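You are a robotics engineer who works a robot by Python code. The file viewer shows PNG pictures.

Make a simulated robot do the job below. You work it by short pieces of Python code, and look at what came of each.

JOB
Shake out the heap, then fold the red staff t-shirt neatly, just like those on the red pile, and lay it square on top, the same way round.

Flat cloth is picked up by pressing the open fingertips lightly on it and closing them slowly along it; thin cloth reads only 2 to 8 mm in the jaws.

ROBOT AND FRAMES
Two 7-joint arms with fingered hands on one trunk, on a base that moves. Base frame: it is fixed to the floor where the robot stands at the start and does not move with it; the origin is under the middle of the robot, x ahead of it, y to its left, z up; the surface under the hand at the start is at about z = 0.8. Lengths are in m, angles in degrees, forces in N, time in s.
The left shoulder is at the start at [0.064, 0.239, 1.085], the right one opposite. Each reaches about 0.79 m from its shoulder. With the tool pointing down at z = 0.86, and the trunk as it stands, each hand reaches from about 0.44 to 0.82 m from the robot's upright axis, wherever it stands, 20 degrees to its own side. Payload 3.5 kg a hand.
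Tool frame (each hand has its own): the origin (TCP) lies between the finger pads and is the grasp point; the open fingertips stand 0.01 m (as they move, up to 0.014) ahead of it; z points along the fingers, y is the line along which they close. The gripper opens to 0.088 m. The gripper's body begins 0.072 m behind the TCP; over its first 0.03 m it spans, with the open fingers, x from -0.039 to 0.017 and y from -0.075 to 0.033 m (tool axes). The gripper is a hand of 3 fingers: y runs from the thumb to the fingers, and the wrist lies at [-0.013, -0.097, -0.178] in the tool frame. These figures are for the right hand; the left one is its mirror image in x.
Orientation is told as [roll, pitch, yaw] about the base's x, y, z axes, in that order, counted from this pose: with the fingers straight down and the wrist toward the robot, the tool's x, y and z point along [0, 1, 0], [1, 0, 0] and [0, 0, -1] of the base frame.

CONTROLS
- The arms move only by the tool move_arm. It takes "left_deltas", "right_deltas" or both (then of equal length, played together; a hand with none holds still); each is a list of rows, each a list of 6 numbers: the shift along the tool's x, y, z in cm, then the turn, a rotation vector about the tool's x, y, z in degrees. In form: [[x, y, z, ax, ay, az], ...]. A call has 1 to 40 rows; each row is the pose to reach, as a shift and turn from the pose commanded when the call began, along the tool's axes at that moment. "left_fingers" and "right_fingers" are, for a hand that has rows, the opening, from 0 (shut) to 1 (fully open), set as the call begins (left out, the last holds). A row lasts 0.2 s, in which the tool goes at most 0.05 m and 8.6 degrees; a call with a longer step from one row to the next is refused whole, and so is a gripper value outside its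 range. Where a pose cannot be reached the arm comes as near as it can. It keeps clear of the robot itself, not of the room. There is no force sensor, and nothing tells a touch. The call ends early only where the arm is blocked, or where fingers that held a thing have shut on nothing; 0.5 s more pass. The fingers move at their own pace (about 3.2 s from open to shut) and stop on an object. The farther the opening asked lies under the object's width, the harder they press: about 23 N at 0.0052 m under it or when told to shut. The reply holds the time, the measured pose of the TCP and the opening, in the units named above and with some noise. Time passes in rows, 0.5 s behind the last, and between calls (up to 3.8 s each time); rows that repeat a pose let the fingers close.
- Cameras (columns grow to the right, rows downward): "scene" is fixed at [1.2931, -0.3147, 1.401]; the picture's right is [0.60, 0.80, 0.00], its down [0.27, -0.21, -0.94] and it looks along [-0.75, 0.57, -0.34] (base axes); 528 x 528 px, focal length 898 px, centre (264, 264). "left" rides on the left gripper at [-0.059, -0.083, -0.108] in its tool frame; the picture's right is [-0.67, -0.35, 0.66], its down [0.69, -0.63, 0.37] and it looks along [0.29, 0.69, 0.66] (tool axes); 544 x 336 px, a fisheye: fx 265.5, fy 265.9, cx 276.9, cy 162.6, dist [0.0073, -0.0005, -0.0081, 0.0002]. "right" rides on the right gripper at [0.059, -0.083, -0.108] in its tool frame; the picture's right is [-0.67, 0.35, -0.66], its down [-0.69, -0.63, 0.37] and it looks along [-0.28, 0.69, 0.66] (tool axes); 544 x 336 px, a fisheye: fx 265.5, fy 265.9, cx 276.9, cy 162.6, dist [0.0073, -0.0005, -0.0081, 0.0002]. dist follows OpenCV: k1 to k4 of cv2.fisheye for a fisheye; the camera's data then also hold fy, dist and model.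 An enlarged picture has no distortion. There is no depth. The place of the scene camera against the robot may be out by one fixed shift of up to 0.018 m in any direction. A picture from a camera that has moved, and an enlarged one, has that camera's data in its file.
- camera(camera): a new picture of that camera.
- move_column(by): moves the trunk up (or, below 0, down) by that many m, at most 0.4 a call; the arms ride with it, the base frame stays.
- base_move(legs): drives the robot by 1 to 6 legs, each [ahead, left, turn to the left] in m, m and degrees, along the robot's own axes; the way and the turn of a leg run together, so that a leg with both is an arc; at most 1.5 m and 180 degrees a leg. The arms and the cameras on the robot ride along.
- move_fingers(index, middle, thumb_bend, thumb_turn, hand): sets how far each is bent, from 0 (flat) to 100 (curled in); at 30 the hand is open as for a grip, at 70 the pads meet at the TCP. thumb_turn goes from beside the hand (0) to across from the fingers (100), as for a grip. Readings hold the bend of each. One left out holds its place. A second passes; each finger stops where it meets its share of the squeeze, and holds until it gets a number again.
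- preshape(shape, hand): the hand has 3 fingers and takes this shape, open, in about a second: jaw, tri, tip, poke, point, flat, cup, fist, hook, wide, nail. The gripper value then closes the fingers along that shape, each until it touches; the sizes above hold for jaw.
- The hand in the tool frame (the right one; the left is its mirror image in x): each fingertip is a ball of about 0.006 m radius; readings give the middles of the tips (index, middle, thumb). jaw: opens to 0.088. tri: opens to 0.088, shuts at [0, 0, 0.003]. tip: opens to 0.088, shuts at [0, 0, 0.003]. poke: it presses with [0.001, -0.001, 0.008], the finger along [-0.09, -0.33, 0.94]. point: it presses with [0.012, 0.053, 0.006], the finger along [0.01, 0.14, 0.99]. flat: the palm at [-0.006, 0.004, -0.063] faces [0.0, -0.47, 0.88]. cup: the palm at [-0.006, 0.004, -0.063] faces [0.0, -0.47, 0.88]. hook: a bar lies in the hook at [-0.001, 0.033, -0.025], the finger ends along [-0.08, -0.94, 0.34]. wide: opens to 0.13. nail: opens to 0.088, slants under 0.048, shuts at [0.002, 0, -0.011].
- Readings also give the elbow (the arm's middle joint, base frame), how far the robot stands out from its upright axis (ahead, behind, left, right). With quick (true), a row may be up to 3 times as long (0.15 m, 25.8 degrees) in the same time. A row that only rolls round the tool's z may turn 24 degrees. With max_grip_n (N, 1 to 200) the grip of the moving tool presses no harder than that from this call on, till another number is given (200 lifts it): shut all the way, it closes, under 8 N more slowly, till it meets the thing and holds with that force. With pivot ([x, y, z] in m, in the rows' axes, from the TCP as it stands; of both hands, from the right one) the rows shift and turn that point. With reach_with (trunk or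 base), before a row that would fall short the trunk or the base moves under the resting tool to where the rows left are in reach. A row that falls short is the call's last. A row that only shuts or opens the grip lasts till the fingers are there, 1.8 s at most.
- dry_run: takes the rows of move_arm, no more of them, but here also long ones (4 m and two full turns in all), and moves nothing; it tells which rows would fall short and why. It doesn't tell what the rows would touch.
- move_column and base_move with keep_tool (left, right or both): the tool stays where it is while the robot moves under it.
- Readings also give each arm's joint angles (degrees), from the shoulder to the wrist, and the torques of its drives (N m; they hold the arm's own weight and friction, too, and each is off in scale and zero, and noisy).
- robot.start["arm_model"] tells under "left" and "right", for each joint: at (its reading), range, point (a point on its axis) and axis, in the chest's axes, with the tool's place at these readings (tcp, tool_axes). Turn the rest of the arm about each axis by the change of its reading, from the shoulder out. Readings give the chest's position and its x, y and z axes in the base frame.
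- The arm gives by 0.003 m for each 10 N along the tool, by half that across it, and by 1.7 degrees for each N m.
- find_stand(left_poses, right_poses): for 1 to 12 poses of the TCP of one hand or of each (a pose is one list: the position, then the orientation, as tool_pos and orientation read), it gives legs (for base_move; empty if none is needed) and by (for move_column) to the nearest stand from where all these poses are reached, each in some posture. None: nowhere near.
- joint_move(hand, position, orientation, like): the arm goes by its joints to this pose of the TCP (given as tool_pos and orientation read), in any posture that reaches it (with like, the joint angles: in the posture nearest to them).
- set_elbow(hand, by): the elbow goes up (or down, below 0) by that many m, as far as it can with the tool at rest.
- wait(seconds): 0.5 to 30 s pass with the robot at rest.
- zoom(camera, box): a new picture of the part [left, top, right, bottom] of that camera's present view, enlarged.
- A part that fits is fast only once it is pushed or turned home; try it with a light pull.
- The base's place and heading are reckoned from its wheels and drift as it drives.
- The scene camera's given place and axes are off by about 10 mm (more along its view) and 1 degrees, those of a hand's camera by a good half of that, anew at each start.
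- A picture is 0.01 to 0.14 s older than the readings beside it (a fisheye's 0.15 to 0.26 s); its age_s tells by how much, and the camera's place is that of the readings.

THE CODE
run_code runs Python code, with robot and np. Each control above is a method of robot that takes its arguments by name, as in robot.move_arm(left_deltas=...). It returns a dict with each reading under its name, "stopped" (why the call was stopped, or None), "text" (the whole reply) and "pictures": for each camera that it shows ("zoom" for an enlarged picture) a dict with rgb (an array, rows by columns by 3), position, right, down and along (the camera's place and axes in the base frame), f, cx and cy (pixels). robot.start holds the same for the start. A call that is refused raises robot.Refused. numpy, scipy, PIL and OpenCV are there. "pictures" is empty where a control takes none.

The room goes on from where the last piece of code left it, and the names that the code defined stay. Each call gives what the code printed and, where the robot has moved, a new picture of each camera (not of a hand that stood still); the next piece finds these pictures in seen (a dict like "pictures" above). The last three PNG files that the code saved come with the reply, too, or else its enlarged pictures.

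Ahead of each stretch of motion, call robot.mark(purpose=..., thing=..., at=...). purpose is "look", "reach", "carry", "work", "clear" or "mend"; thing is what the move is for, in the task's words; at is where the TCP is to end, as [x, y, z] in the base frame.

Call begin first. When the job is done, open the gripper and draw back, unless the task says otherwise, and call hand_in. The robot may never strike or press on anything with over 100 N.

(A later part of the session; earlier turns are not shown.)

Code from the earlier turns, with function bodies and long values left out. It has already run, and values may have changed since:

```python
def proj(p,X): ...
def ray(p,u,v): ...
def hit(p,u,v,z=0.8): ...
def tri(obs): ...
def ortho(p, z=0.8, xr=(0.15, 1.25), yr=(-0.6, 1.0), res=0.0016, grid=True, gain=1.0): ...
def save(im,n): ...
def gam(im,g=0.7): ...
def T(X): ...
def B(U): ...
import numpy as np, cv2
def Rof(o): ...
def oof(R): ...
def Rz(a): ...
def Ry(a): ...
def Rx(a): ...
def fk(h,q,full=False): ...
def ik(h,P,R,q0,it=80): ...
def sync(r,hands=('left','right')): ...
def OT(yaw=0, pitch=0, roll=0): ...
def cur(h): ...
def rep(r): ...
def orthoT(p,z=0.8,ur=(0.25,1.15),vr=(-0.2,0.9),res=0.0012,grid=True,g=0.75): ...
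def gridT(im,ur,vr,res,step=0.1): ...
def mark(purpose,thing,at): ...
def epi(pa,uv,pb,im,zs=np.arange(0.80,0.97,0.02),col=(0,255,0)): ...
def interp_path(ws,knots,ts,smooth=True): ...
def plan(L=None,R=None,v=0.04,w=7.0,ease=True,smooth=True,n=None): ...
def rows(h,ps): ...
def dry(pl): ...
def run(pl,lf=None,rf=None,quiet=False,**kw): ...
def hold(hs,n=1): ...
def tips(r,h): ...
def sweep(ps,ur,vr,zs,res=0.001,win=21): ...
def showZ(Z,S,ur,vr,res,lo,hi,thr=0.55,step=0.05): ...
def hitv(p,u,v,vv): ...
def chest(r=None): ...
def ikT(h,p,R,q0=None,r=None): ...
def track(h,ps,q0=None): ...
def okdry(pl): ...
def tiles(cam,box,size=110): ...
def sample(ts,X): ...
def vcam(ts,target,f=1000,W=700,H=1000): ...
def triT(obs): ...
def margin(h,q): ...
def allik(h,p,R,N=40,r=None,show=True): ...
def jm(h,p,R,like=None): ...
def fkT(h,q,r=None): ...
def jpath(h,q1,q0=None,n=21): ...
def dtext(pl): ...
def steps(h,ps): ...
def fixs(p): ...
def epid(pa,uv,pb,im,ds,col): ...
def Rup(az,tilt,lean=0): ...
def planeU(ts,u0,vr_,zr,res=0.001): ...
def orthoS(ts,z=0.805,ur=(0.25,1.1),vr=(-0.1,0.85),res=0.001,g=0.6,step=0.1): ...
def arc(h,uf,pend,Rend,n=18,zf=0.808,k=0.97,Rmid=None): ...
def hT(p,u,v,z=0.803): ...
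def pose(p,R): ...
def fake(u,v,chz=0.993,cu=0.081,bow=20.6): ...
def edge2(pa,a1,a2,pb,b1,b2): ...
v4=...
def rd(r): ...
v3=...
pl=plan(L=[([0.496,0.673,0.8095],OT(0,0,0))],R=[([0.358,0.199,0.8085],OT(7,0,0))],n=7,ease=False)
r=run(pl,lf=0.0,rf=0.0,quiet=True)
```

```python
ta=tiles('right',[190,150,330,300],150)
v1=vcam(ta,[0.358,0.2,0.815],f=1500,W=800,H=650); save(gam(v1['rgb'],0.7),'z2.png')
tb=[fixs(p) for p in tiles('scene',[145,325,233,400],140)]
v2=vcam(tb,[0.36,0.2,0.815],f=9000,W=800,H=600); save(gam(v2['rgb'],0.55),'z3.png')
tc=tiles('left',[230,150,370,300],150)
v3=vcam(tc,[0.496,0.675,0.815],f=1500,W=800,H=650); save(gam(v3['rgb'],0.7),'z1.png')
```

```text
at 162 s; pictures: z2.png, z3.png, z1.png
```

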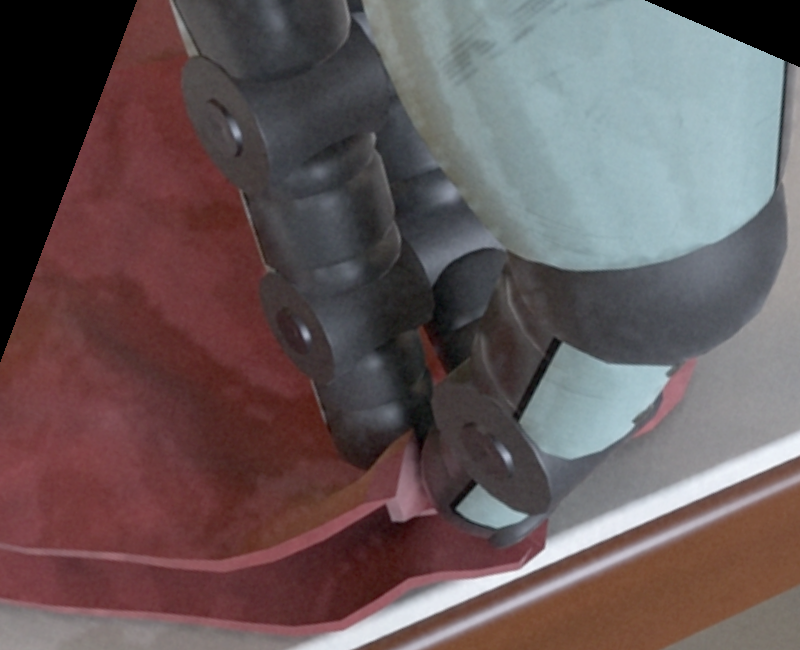

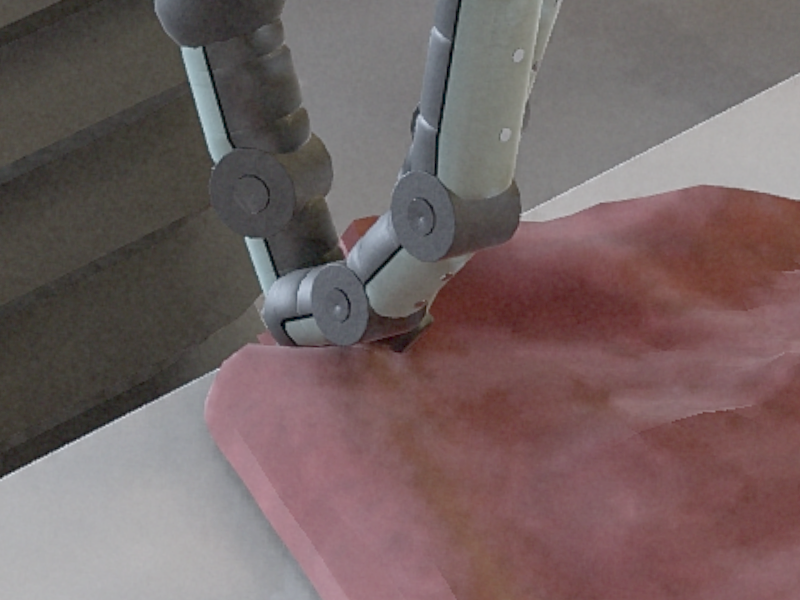

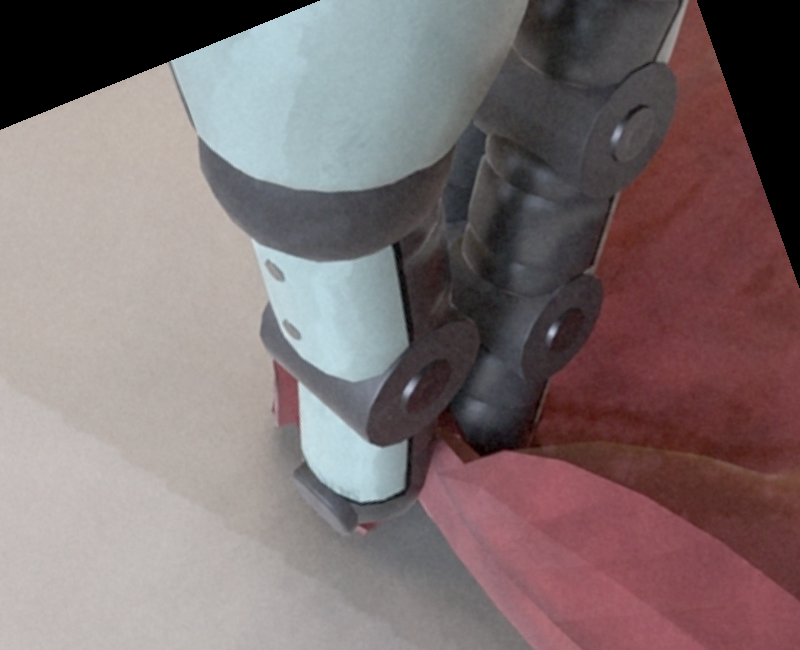

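```python
mark('work','fold the near side of the red staff t-shirt in',[0.72,0.198,0.835])
pl={'left':arc('left',0.557,[0.545,0.673,0.862],OT(0,5,0),n=12,k=1.0),'right':arc('right',0.557,[0.48,0.198,0.975],OT(0,0,0),n=12,k=0.99)}
print(steps('right',pl['right']))
if okdry(pl):
    r=run(pl); rd(r)
```

```text
(np.float64(0.021882719116147344), np.float64(0.686274509803928))
t=165.2 stopped=None
 left: uvz=[0.5444 0.6724 0.8626] rpy=[ 0.3  5.  -0. ] w=0.0 q=[101, 73, -70, 90, 99, -81, 67] elbow=[0.22 0.85 1.04]
 right: uvz=[0.4805 0.1974 0.9754] rpy=[-0.2 -0.4  0.1] w=0.0 q=[107, 73, -57, 104, -138, 104, -157] elbow=[ 0.21 -0.03  1.07]
 base uv=[-0.135  0.402] hd=-0.5 trunk=[-0.087, 0.367] chest=[-0.054  0.405  0.994] bow=20.5
left cmd [0.545 0.673 0.862] meas [0.5444 0.6724 0.8626] tips [[0.5492, 0.6668, 0.858], [0.5462, 0.6807, 0.8588], [0.5384, 0.6726, 0.8589]] w 0.0 tq [10.53, 5.01, 9.01, -0.49, -0.18, 0.14, 0.13]
right cmd [0.48  0.198 0.975] meas [0.4805 0.1974 0.9754] tips [[0.4818, 0.2029, 0.972], [0.4749, 0.1882, 0.975], [0.473, 0.1974, 0.9733]] w 0.0 tq [12.25, 4.49, 6.56, -1.73, -0.22, -0.49, 0.03]
at 165 s; pictures: scene, right, left
```

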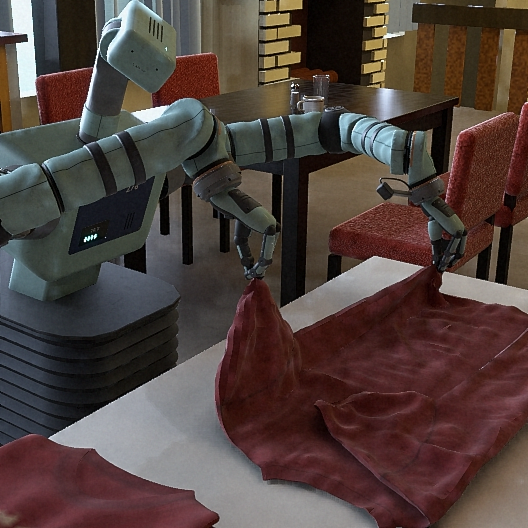

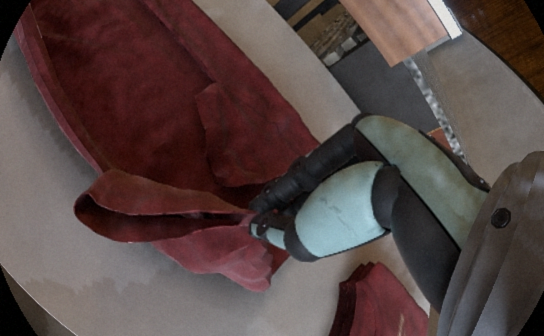

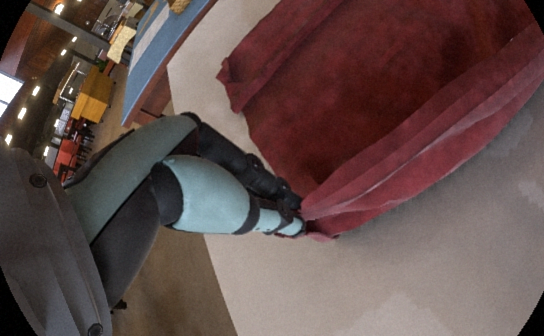

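```python
r=robot.base_move(legs=[[0.145,0.0,0]],keep_tool='left'); sync(r); rep(r); print(r['stopped'])
tb=[fixs(p) for p in tiles('scene',[200,260,528,528],170)]
v2=vcam(tb,[0.6,0.3,0.83],f=2300,W=900,H=750); save(gam(v2['rgb'],0.55),'z3.png')
```

```text
t=169.4 stopped=None
 left: uvz=[0.5471 0.6719 0.8624] rpy=[ 0.   5.2 -0. ] w=0.0 q=[97, 94, -68, 126, 99, -82, 85] elbow=[0.28 0.9  1.06]
 right: uvz=[0.6267 0.1955 0.9755] rpy=[-0.2 -0.5 -0. ] w=0.0 q=[107, 73, -57, 104, -138, 104, -157] elbow=[ 0.36 -0.04  1.07]
 base uv=[0.013 0.4  ] hd=-0.7 trunk=[-0.088, 0.367] chest=[0.092 0.404 0.994] bow=20.5
None
at 170 s; pictures: scene, right, z3.png
```

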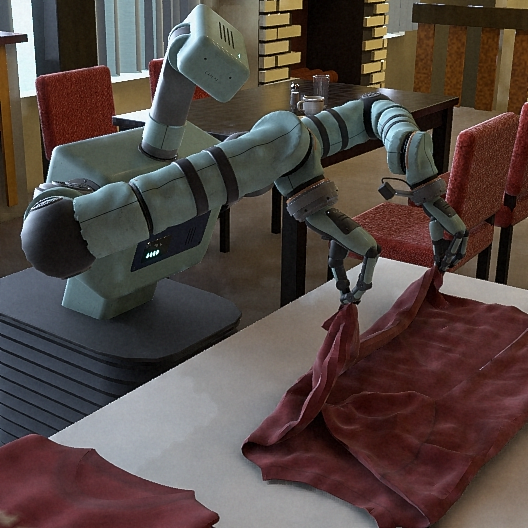

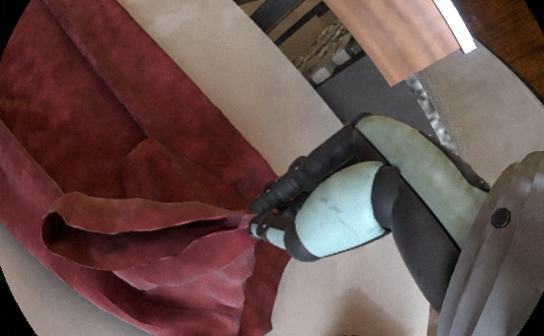

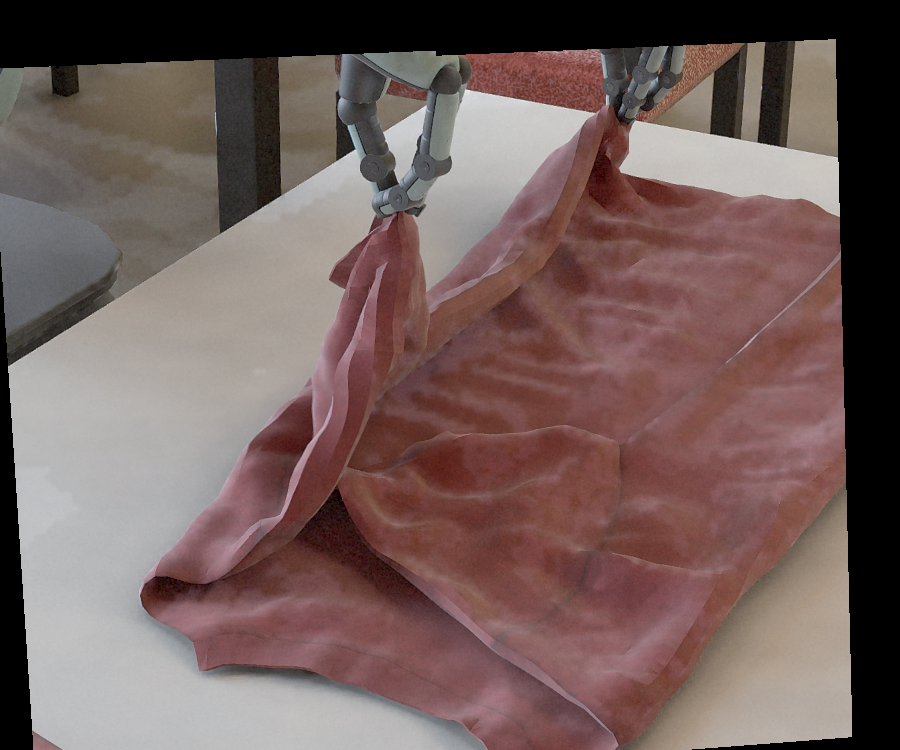

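```python
print('shoulder fold',hT(v2,140,598,0.81),'neck',hT(v2,200,669,0.803))
for o in [(-12,8,0),(-20,8,0),(-20,0,0)]:
    pl={'left':arc('left',0.545,[0.580,0.673,0.832],OT(0,18,0),n=12,k=1.0),'right':arc('right',0.56,[0.712,0.198,0.84],OT(*o),n=12,k=0.97)}
    ext={'right':pl['right']+[(np.array([0.78,0.198,0.835]),OT(*o))]}
    print(o,track('right',ext['right'])[-1][0].round(),okdry(pl),okdry(ext))
```

```text
shoulder fold [0.5582 0.0536 0.81  ] neck [0.611  0.0238 0.803 ]
(-12, 8, 0) [ 103.   42.  -63.   49. -141.   88. -164.] True True
(-20, 8, 0) [ 104.   41.  -64.   48. -145.   92. -157.] True True
(-20, 0, 0) [ 101.   45.  -64.   61. -152.   89. -147.] True True
at 170 s; pictures: scene
```

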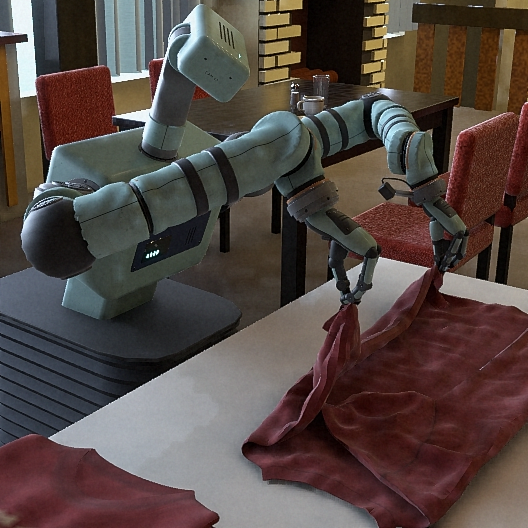

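```python
GR=OT(-15,8,0); GL=OT(0,18,0)
pl=plan(L=[([0.556,0.673,0.853],OT(0,10,0)),([0.580,0.673,0.832],GL)],R=[([0.64,0.197,0.915],OT(-8,4,0)),([0.703,0.198,0.842],GR)],v=0.015,w=4)
if okdry(pl):
    r=run(pl)
    tb=[fixs(p) for p in tiles('scene',[200,260,528,528],170)]
    v2=vcam(tb,[0.62,0.3,0.82],f=2300,W=900,H=750); save(gam(v2['rgb'],0.55),'z3.png')
    tl=tiles('left',[240,0,544,336],170); tr_=tiles('right',[0,40,400,336],200)
    save(orthoS(tl,z=0.807,g=0.8,ur=(0.4,0.95)),'z1.png'); save(orthoS(tr_,z=0.807,g=0.8,ur=(0.4,0.95)),'z2.png')
```

```text
t=173.1 stopped=None
 left: uvz=[0.5801 0.6735 0.832 ] rpy=[-0.1 17.8 -0.1] w=0.0 q=[98, 84, -71, 109, 110, -89, 77] elbow=[0.33 0.88 1.04]
 right: uvz=[0.7028 0.1976 0.842 ] rpy=[ -0.1   7.8 -15. ] w=0.0 q=[103, 59, -70, 83, -140, 94, -145] elbow=[0.41 0.02 1.02]
 base uv=[0.013 0.4  ] hd=-0.7 trunk=[-0.088, 0.367] chest=[0.093 0.404 0.993] bow=20.6
at 173 s; pictures: scene, right, left, z3.png, z1.png, z2.png
```

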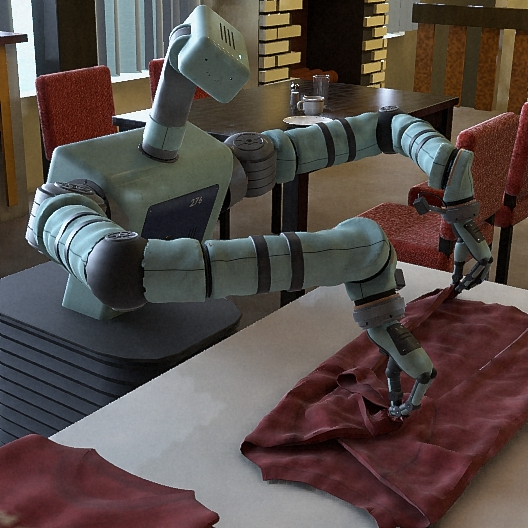

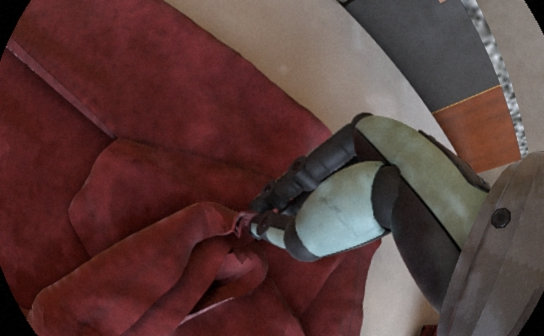

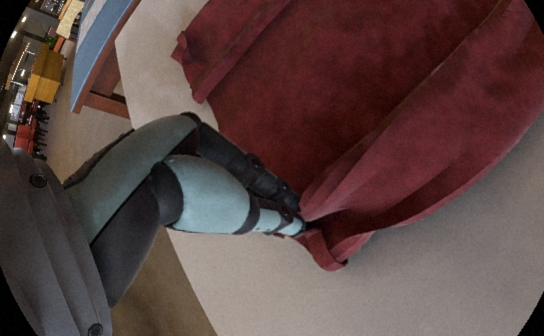

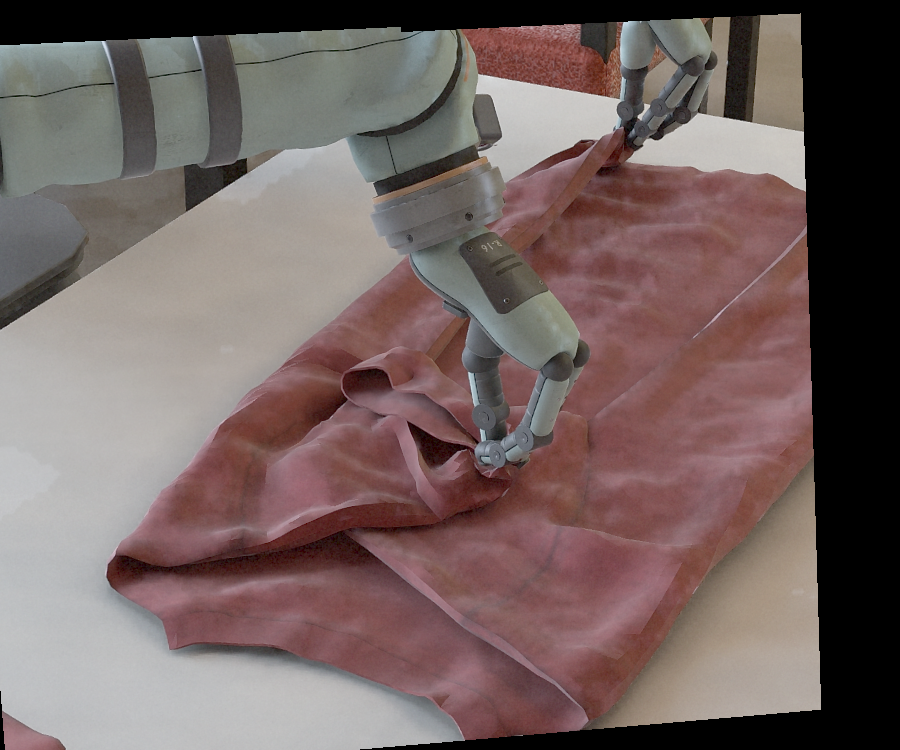

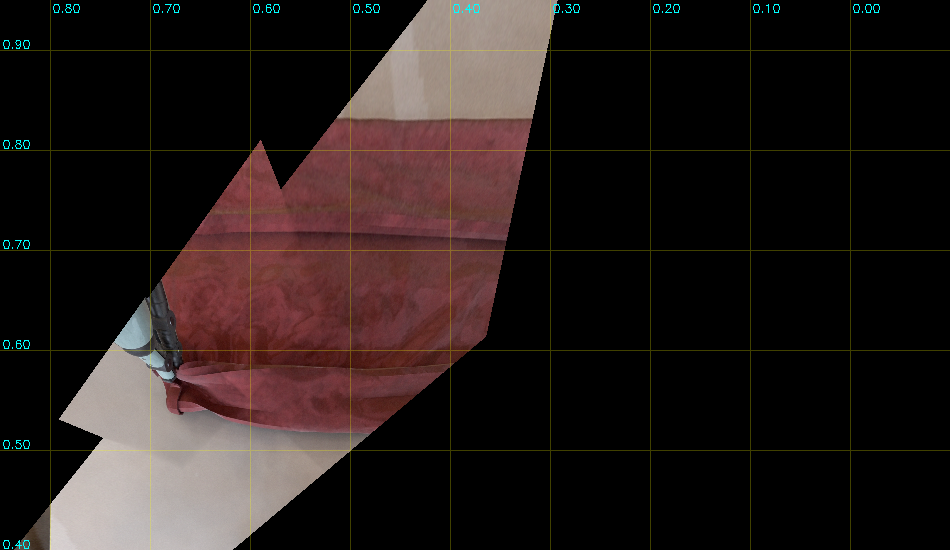

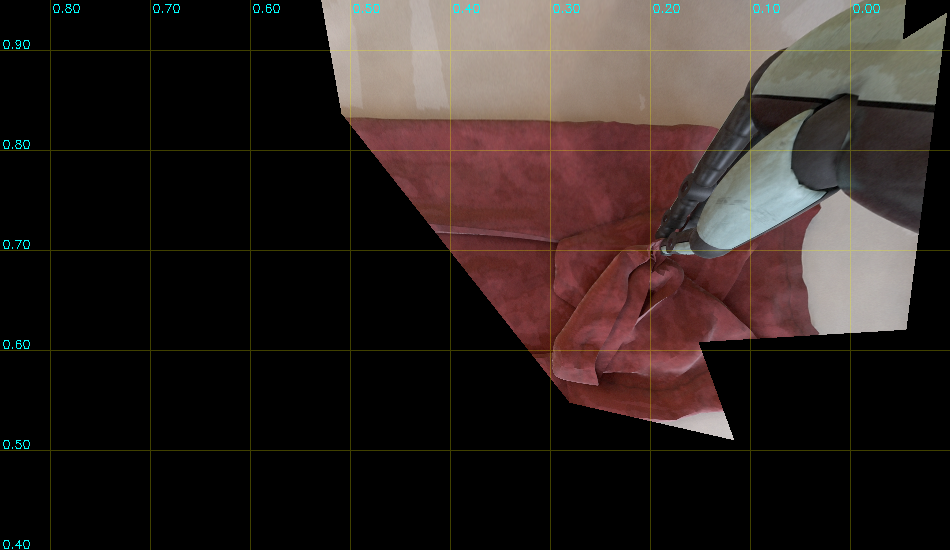

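```python
for yaw in (-45,-35,-25):
    GR=OT(yaw,5,0)
    pl=plan(L=[([0.597,0.676,0.842],GL),([0.612,0.679,0.830],GL)],R=[([0.727,0.196,0.885],OT((yaw-15)/2,6,0)),([0.758,0.196,0.848],GR)],v=0.012,w=4)
    if okdry(pl): break
print(yaw)
r=run(pl)
tb=[fixs(p) for p in tiles('scene',[200,260,528,528],170)]
v2=vcam(tb,[0.62,0.3,0.82],f=2300,W=900,H=750); save(gam(v2['rgb'],0.55),'z3.png')
tl=tiles('left',[240,0,544,336],170); tr_=tiles('right',[0,40,400,336],200)
save(orthoS(tl,z=0.807,g=0.8,ur=(0.4,0.95)),'z1.png'); save(orthoS(tr_,z=0.807,g=0.8,ur=(0.4,0.95)),'z2.png')
```

```text
-45
t=176.1 stopped=None
 left: uvz=[0.612  0.679  0.8304] rpy=[-0.1 17.8 -0.1] w=0.0 q=[97, 79, -71, 100, 110, -88, 72] elbow=[0.34 0.87 1.04]
 right: uvz=[0.758  0.1958 0.8488] rpy=[  0.2   5.  -45.1] w=0.0 q=[112, 44, -84, 57, -142, 101, -127] elbow=[0.44 0.1  1.04]
 base uv=[0.013 0.4  ] hd=-0.7 trunk=[-0.088, 0.367] chest=[0.092 0.404 0.995] bow=20.4
at 177 s; pictures: scene, right, left, z3.png, z1.png, z2.png
```

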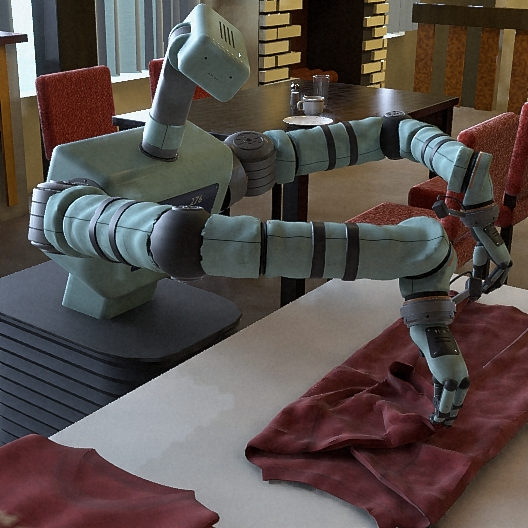

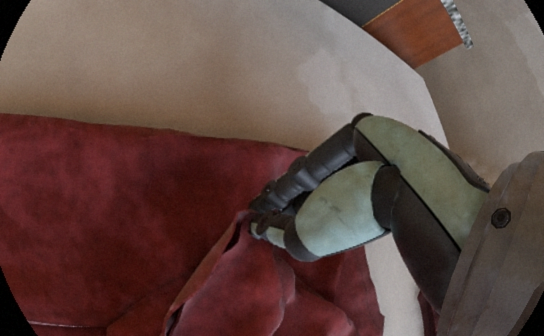

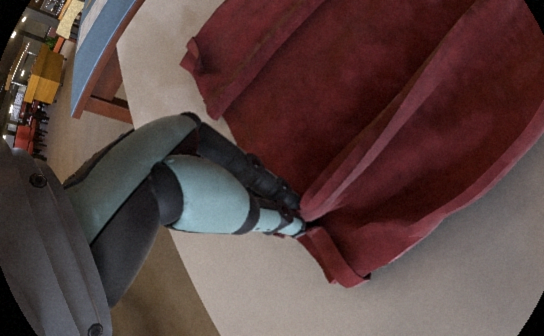

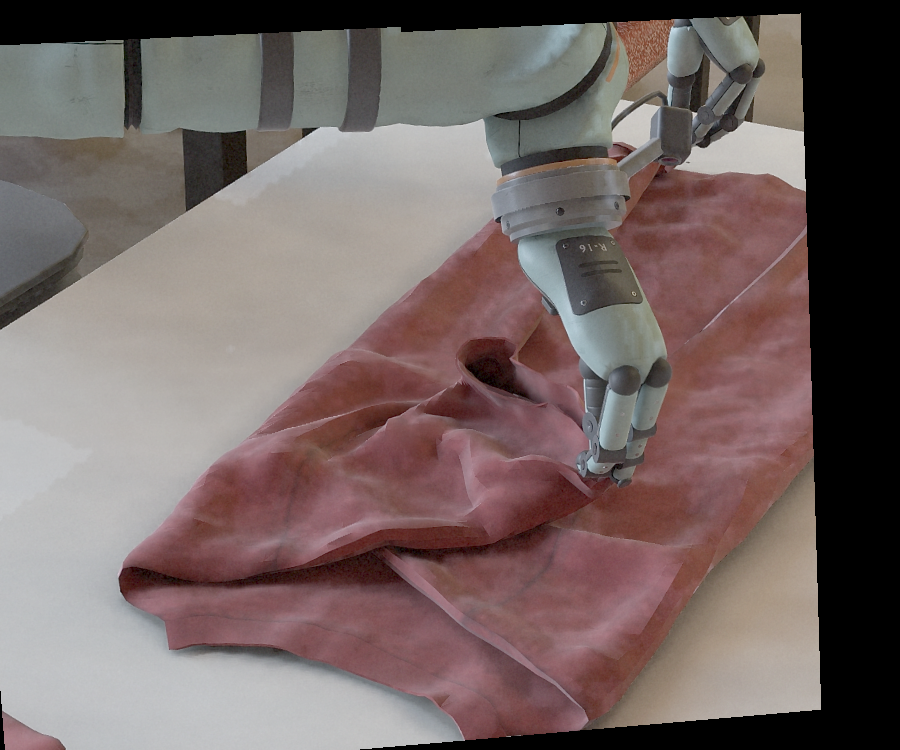

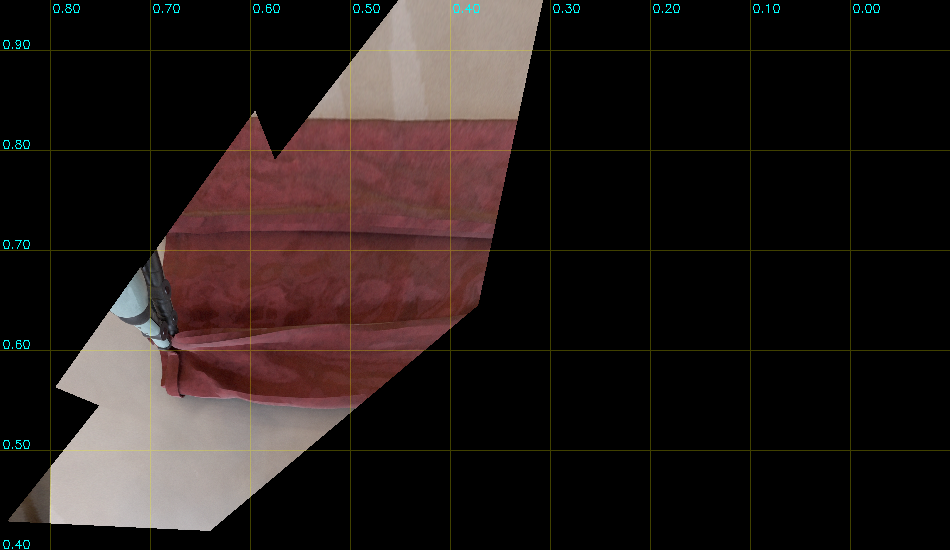

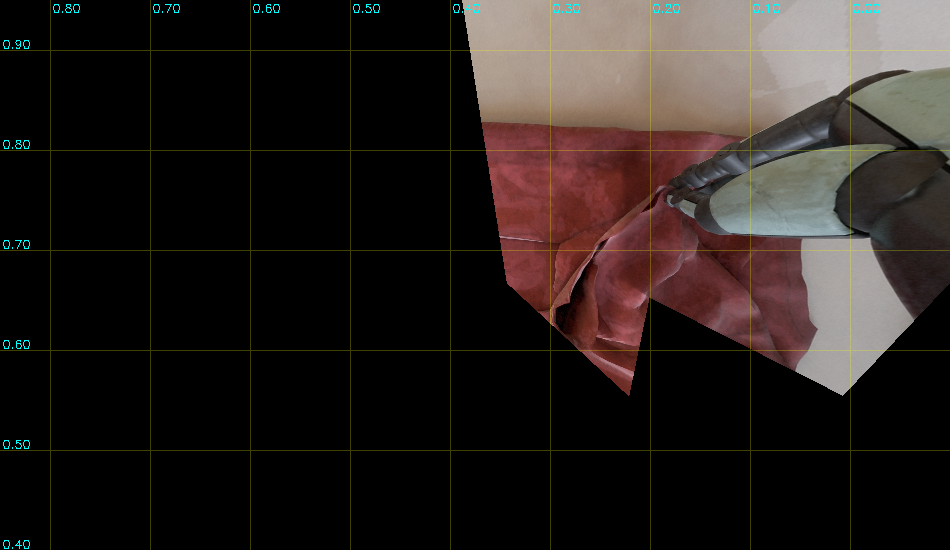

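```python
mark('clear','the folded near side of the red staff t-shirt',[0.70,0.12,1.0])
pl=plan(L=[([0.618,0.679,0.833],GL),([0.652,0.683,0.833],GL),([0.62,0.70,0.99],OT(0,0,0))],
        R=[([0.762,0.196,0.846],GR),([0.79,0.19,0.846],GR),([0.68,0.12,1.0],OT(-5,0,10))],v=0.02,w=5)
for h in pl: pl[h]=[cur(h)]*2+pl[h]
if okdry(pl):
    r=run(pl,lf=0.3,rf=0.3)
    tb=[fixs(p) for p in tiles('scene',[200,260,528,528],170)]
    v2=vcam(tb,[0.62,0.3,0.82],f=2300,W=900,H=750); save(gam(v2['rgb'],0.55),'z3.png')
    tl=tiles('left',[240,0,544,336],170); tr_=tiles('right',[0,40,400,336],200)
    save(orthoS(tl,z=0.807,g=0.8,ur=(0.4,0.95)),'z1.png'); save(orthoS(tr_,z=0.807,g=0.8,ur=(0.4,0.95)),'z2.png')
```

```text
t=181.7 stopped=None
 left: uvz=[0.6198 0.7001 0.9895] rpy=[ 0.1 -0.2 -0.1] w=0.0263 q=[108, 88, -62, 103, 112, -94, 72] elbow=[0.3  0.88 1.08]
 right: uvz=[0.6801 0.1199 1.    ] rpy=[10.  -0.1 -5. ] w=0.0263 q=[112, 79, -67, 86, -118, 86, -161] elbow=[ 0.34 -0.05  1.09]
 base uv=[0.013 0.4  ] hd=-0.7 trunk=[-0.088, 0.367] chest=[0.092 0.404 0.995] bow=20.4
at 182 s; pictures: scene, right, left, z3.png, z1.png, z2.png
```

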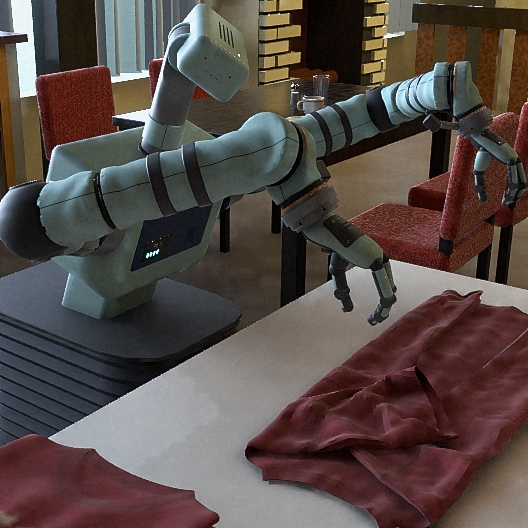

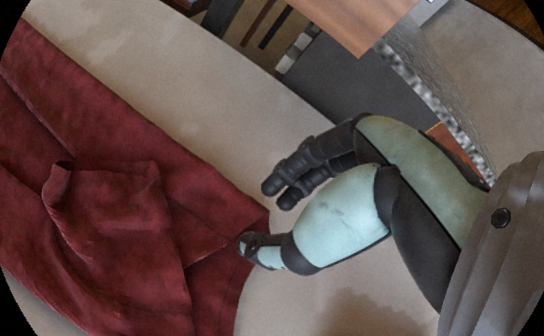

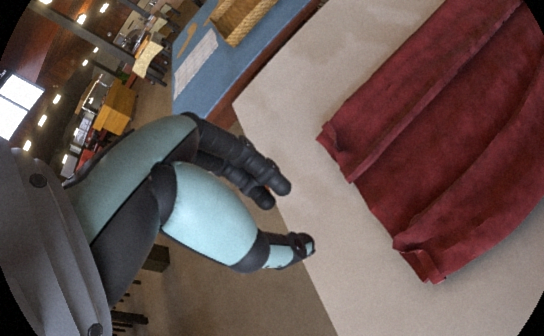

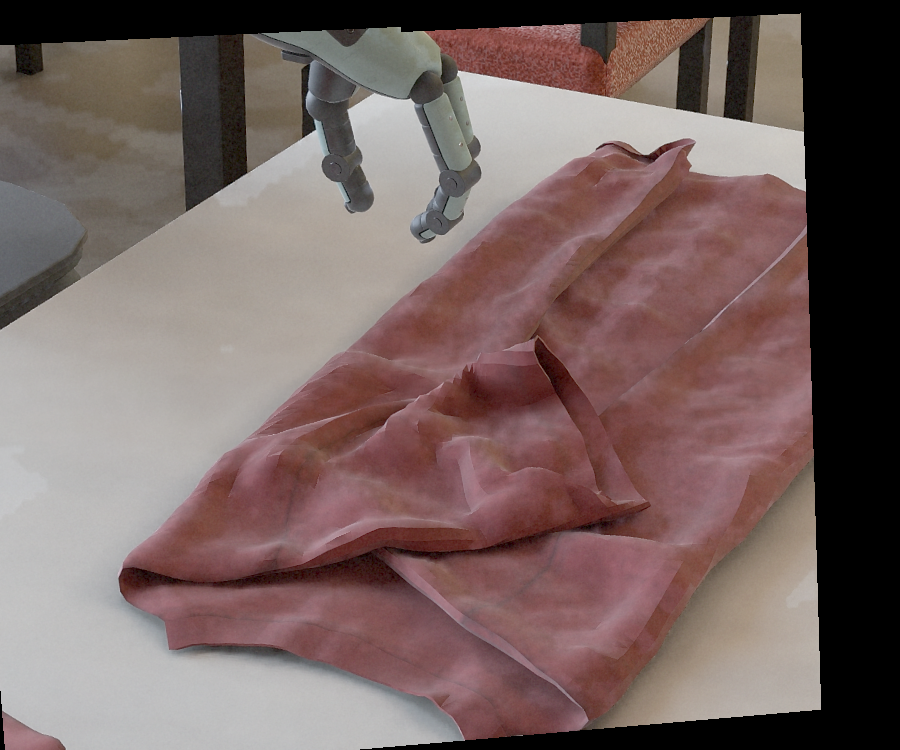

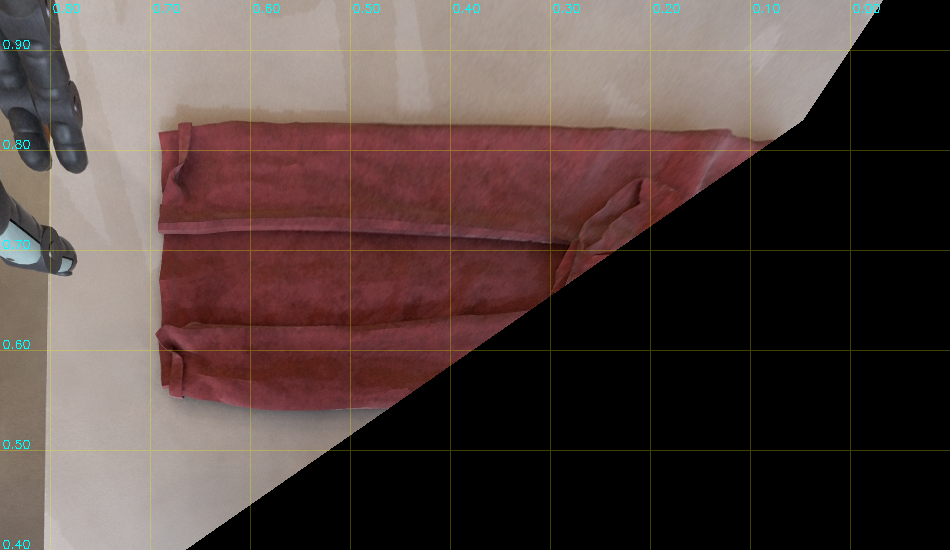

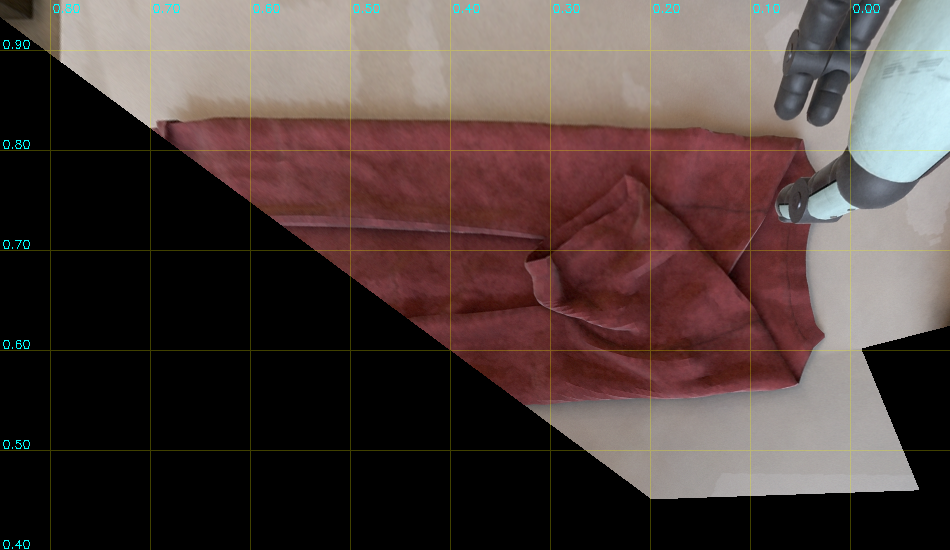

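```python
def scan(ub,vb,chz,cu,bow,Lp,Lo,Rp,Ro):
    rr=fake(ub,vb,chz,cu,bow); C_,cp_=chest(rr); out=[]
    for h,p,o,likes in (('left',Lp,Lo,[[100,60,-75,70,100,-80,20]]),('right',Rp,Ro,[[110,70,-75,100,-110,70,-150],[100,70,-75,100,70,-70,100],[100,70,-75,100,-60,-70,-100]])):
        for like in likes:
            q,e=ikT(h,np.array(p),OT(*o),like,rr)
            pts=T((C_@fk(h,q,True)[3].T).T+cp_)
            print('  ',h,q.round().astype(int).tolist(),round(e,3),'elbow',pts[3].round(2),'wrist',pts[5].round(2))
for ub,vb in [(0.10,0.06),(0.10,0.16),(0.05,0.16),(0.05,0.06)]:
    print(ub,vb); scan(ub,vb,0.993,0.081,20.6,[0.785,0.06,0.812],(-80,0,0),[0.592,0.06,0.812],(80,0,0))
```

```text
0.1 0.06
   left [101, 31, -61, 51, 127, -79, -22] 0.0 elbow [0.54 0.32 0.97] wrist [0.78 0.16 0.99]
   right [121, 56, -98, 114, -90, 38, -170] 0.087 elbow [ 0.51 -0.3   1.08] wrist [ 0.58 -0.04  0.99]
   right [107, 56, -81, 113, 107, -52, 14] 0.0 elbow [ 0.51 -0.31  1.03] wrist [ 0.59 -0.04  0.99]
   right [151, 41, -138, 112, -160, -14, -78] 0.0 elbow [ 0.47 -0.2   1.2 ] wrist [ 0.59 -0.04  0.99]
0.1 0.16
   left [109, 10, -58, 24, 123, -79, -27] 0.0 elbow [0.53 0.3  0.98] wrist [0.78 0.16 0.99]
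   right [104, 73, -81, 119, -90, 51, -170] 0.171 elbow [ 0.46 -0.28  1.04] wrist [ 0.59 -0.03  0.99]
   right [101, 74, -79, 119, 118, -52, -4] 0.0 elbow [ 0.45 -0.29  1.03] wrist [ 0.59 -0.04  0.99]
   right [153, 56, -145, 118, -162, -20, -85] 0.025 elbow [ 0.45 -0.18  1.2 ] wrist [ 0.59 -0.03  1.  ]
0.05 0.16
   left [114, 2, -58, 4, 129, -78, -42] 0.036 elbow [0.46 0.25 1.  ] wrist [0.73 0.16 0.99]
   right [98, 67, -72, 106, -90, 60, -170] 0.221 elbow [ 0.43 -0.27  1.01] wrist [ 0.59 -0.03  0.99]
   right [101, 69, -77, 107, 125, -57, -11] 0.0 elbow [ 0.42 -0.27  1.02] wrist [ 0.59 -0.04  0.99]
   right [148, 53, -145, 105, -162, -29, -81] 0.005 elbow [ 0.42 -0.17  1.18] wrist [ 0.59 -0.04  0.99]
0.05 0.06
   left [109, 15, -58, 11, 132, -86, -41] 0.01 elbow [0.49 0.22 0.99] wrist [0.77 0.16 0.99]
   right [111, 53, -85, 101, -90, 50, -170] 0.153 elbow [ 0.47 -0.29  1.04] wrist [ 0.59 -0.03  0.99]
   right [106, 53, -79, 101, 116, -55, 2] 0.0 elbow [ 0.47 -0.3   1.02] wrist [ 0.59 -0.04  0.99]
   right [147, 39, -138, 100, -160, -23, -74] 0.0 elbow [ 0.44 -0.19  1.18] wrist [ 0.59 -0.04  0.99]
at 182 s; pictures: none, as the robot has not moved
```

```python
mark('reach','the shoulders of the red staff t-shirt',[0.592,0.06,0.812])
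r=robot.base_move(legs=[[0.088,-0.325,0.5]]); sync(r); rep(r)
for p,o in [([0.592,0.05,0.95],(80,0,0)),([0.592,0.03,0.97],(80,0,15))]:
    q,e=ikT('right',np.array(p),OT(*o),[107,56,-81,113,107,-52,14]); P,dev,sink=jpath('right',q)
    print(q.round(),round(e,4),round(dev,3),round(sink,3),P[::2].round(2).tolist())
tl=tiles('left',[240,0,544,336],170); tr_=tiles('right',[0,40,400,336],200)
save(orthoS(tl,z=0.807,g=0.8,ur=(0.3,0.95),vr=(-0.5,0.5)),'z1.png'); save(orthoS(tr_,z=0.85,g=0.8,ur=(0.3,0.95),vr=(-0.6,0.4)),'z2.png')
```

```text
t=184.5 stopped=None
 left: uvz=[0.7088 0.3818 0.9901] rpy=[ 0.1 -0.2  0.3] w=0.0263 q=[108, 88, -62, 103, 112, -94, 72] elbow=[0.39 0.56 1.08]
 right: uvz=[ 0.7728 -0.1975  1.0003] rpy=[10.  -0.1 -4.6] w=0.0263 q=[112, 79, -67, 86, -118, 86, -161] elbow=[ 0.43 -0.37  1.09]
 base uv=[0.103 0.086] hd=-0.1 trunk=[-0.088, 0.366] chest=[0.182 0.082 0.995] bow=20.4
[120.  65. -75. 111. 134. -67.  10.] 0.0002 0.269 0.0 [[0.77, -0.2, 1.0], [0.75, -0.1, 1.03], [0.72, -0.02, 1.08], [0.71, 0.02, 1.14], [0.71, 0.04, 1.2], [0.74, 0.03, 1.22], [0.77, 0.03, 1.19], [0.78, 0.03, 1.13], [0.75, 0.04, 1.06], [0.69, 0.05, 0.99], [0.59, 0.05, 0.95]]
[118.  65. -73. 101. 154. -77.   6.] 0.0002 0.271 0.0 [[0.77, -0.2, 1.0], [0.75, -0.1, 1.03], [0.73, -0.02, 1.09], [0.73, 0.01, 1.16], [0.75, 0.01, 1.22], [0.79, -0.01, 1.23], [0.82, -0.02, 1.19], [0.82, -0.02, 1.11], [0.78, -0.0, 1.03], [0.69, 0.02, 0.98], [0.59, 0.03, 0.97]]
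at 184 s; pictures: scene, right, left, z1.png, z2.png
```

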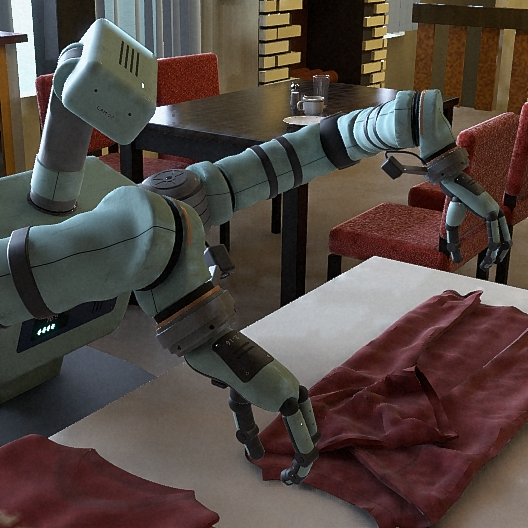

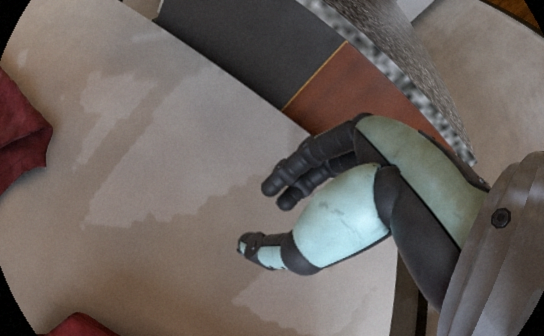

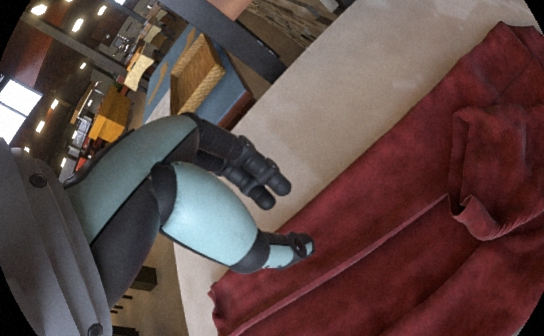

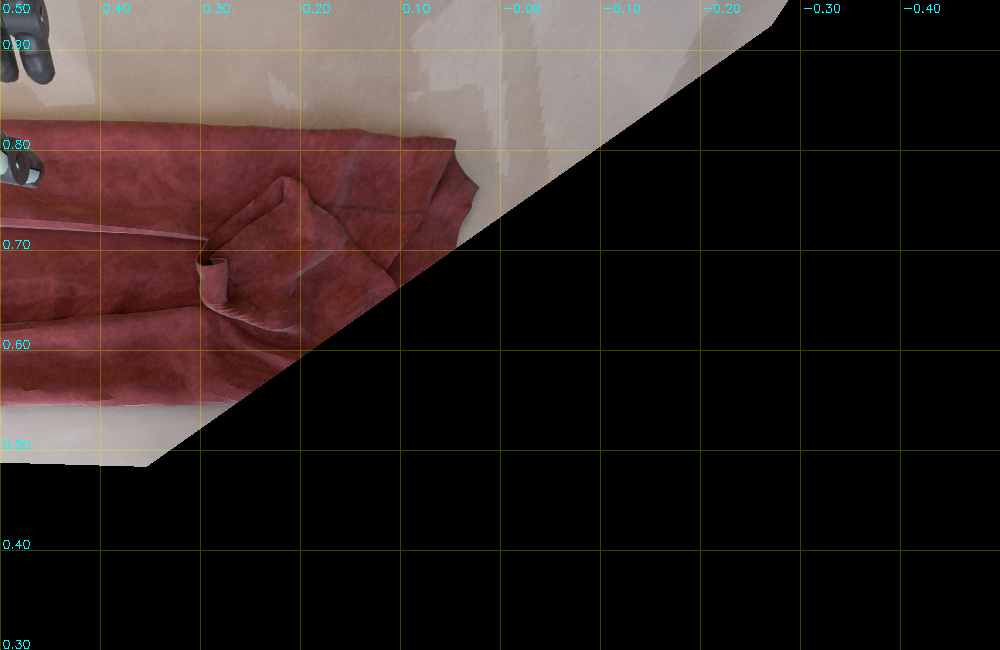

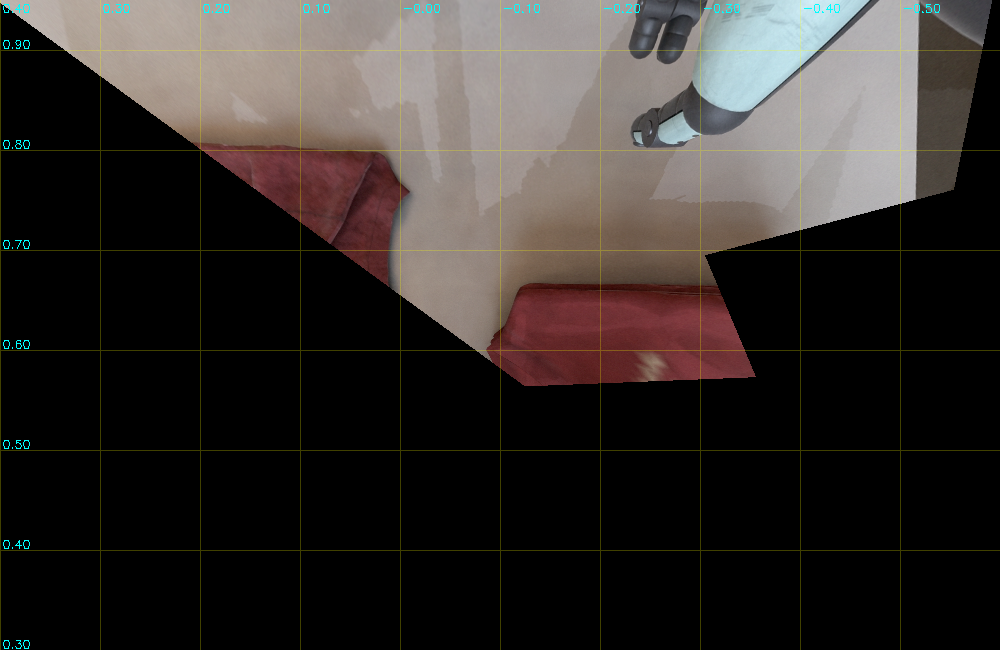

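```python
done=False
for p,o in [([0.592,0.05,0.95],(80,0,0)),([0.60,0.03,1.02],(60,-10,0)),([0.62,0.03,1.08],(50,-20,0)),([0.64,0.03,1.10],(30,-30,10))]:
    q,e=ikT('right',np.array(p),OT(*o),[107,56,-81,113,107,-52,14]); P,dev,sink=jpath('right',q)
    print(o,q.round(),round(e,4),round(dev,3))
    try:
        r=jm('right',np.array(p),OT(*o),like=q); done=True; break
    except robot.Refused as ex: print(ex)
```

```text
(80, 0, 0) [120.  65. -75. 111. 134. -67.  10.] 0.0002 0.269
t=188.9 stopped=None
 left: uvz=[0.7089 0.3822 0.9897] rpy=[ 0.1 -0.2  0.3] w=0.0263 q=[108, 88, -62, 103, 112, -94, 72] elbow=[0.39 0.56 1.08]
 right: uvz=[0.5917 0.0502 0.9502] rpy=[ 0.   0.  80.1] w=0.0263 q=[120, 66, -74, 112, 134, -67, 10] elbow=[ 0.47 -0.31  1.1 ]
 base uv=[0.103 0.086] hd=-0.1 trunk=[-0.088, 0.366] chest=[0.182 0.083 0.995] bow=20.4
at 189 s; pictures: scene, right
```

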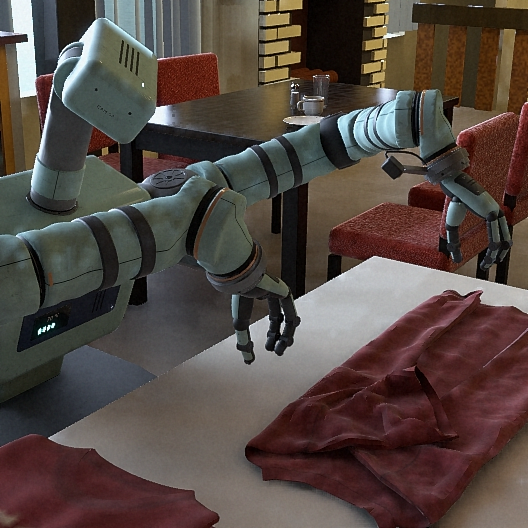

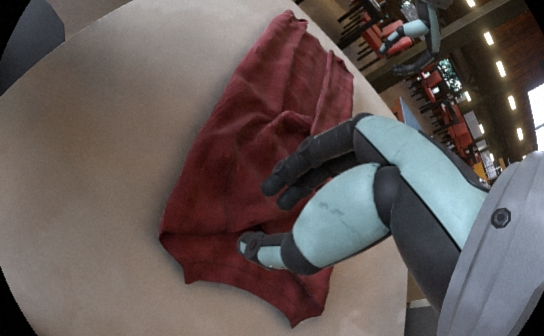

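```python
trA=tiles('right',[140,0,380,336],170)
save(orthoS(trA,z=0.806,g=0.75,ur=(0.5,0.88),vr=(-0.05,0.40),res=0.0005,step=0.05),'z1.png')
GL=OT(-63,3,0); GR=OT(65,-3,0)
pl=plan(L=[([0.78,0.14,0.93],OT(-45,2,0)),([0.808,0.050,0.85],GL)],R=[([0.58,0.052,0.90],OT(70,-2,0)),([0.573,0.055,0.85],GR)],v=0.035,w=6)
print(track('left',pl['left'])[-1],track('right',pl['right'])[-1])
if okdry(pl):
    r=run(pl,lf=0.42,rf=0.42)
    tl=tiles('left',[220,120,420,320],100); tr_=tiles('right',[130,120,330,320],100)
    save(orthoS(tl,z=0.806,g=0.75,ur=(0.72,0.90),vr=(-0.04,0.16),res=0.0003,step=0.02),'z2.png')
    save(orthoS(tr_,z=0.806,g=0.75,ur=(0.50,0.68),vr=(-0.04,0.16),res=0.0003,step=0.02),'z3.png')
```

```text
(array([105.70951251,  24.14470748, -55.76597491,  44.28595107,
       111.40243417, -80.87464781,  -0.79813486]), np.float64(0.0003958305408339064)) (array([113.27561868,  66.04191197, -83.99698647, 126.63005445,
        94.13964296, -49.56696628,  41.14871219]), np.float64(9.972986178394116e-05))
t=192.9 stopped=None
 left: uvz=[0.8082 0.0499 0.85  ] rpy=[ -0.2   3.3 -62.9] w=0.0347 q=[106, 24, -55, 45, 111, -82, 1] elbow=[0.54 0.3  0.99]
 right: uvz=[0.5734 0.0553 0.8496] rpy=[ 0.  -3.2 64.9] w=0.0364 q=[114, 66, -84, 128, 94, -50, 42] elbow=[ 0.48 -0.32  1.07]
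 base uv=[0.103 0.086] hd=-0.1 trunk=[-0.088, 0.366] chest=[0.183 0.082 0.995] bow=20.4
at 193 s; pictures: scene, right, left, z1.png, z2.png, z3.png
```

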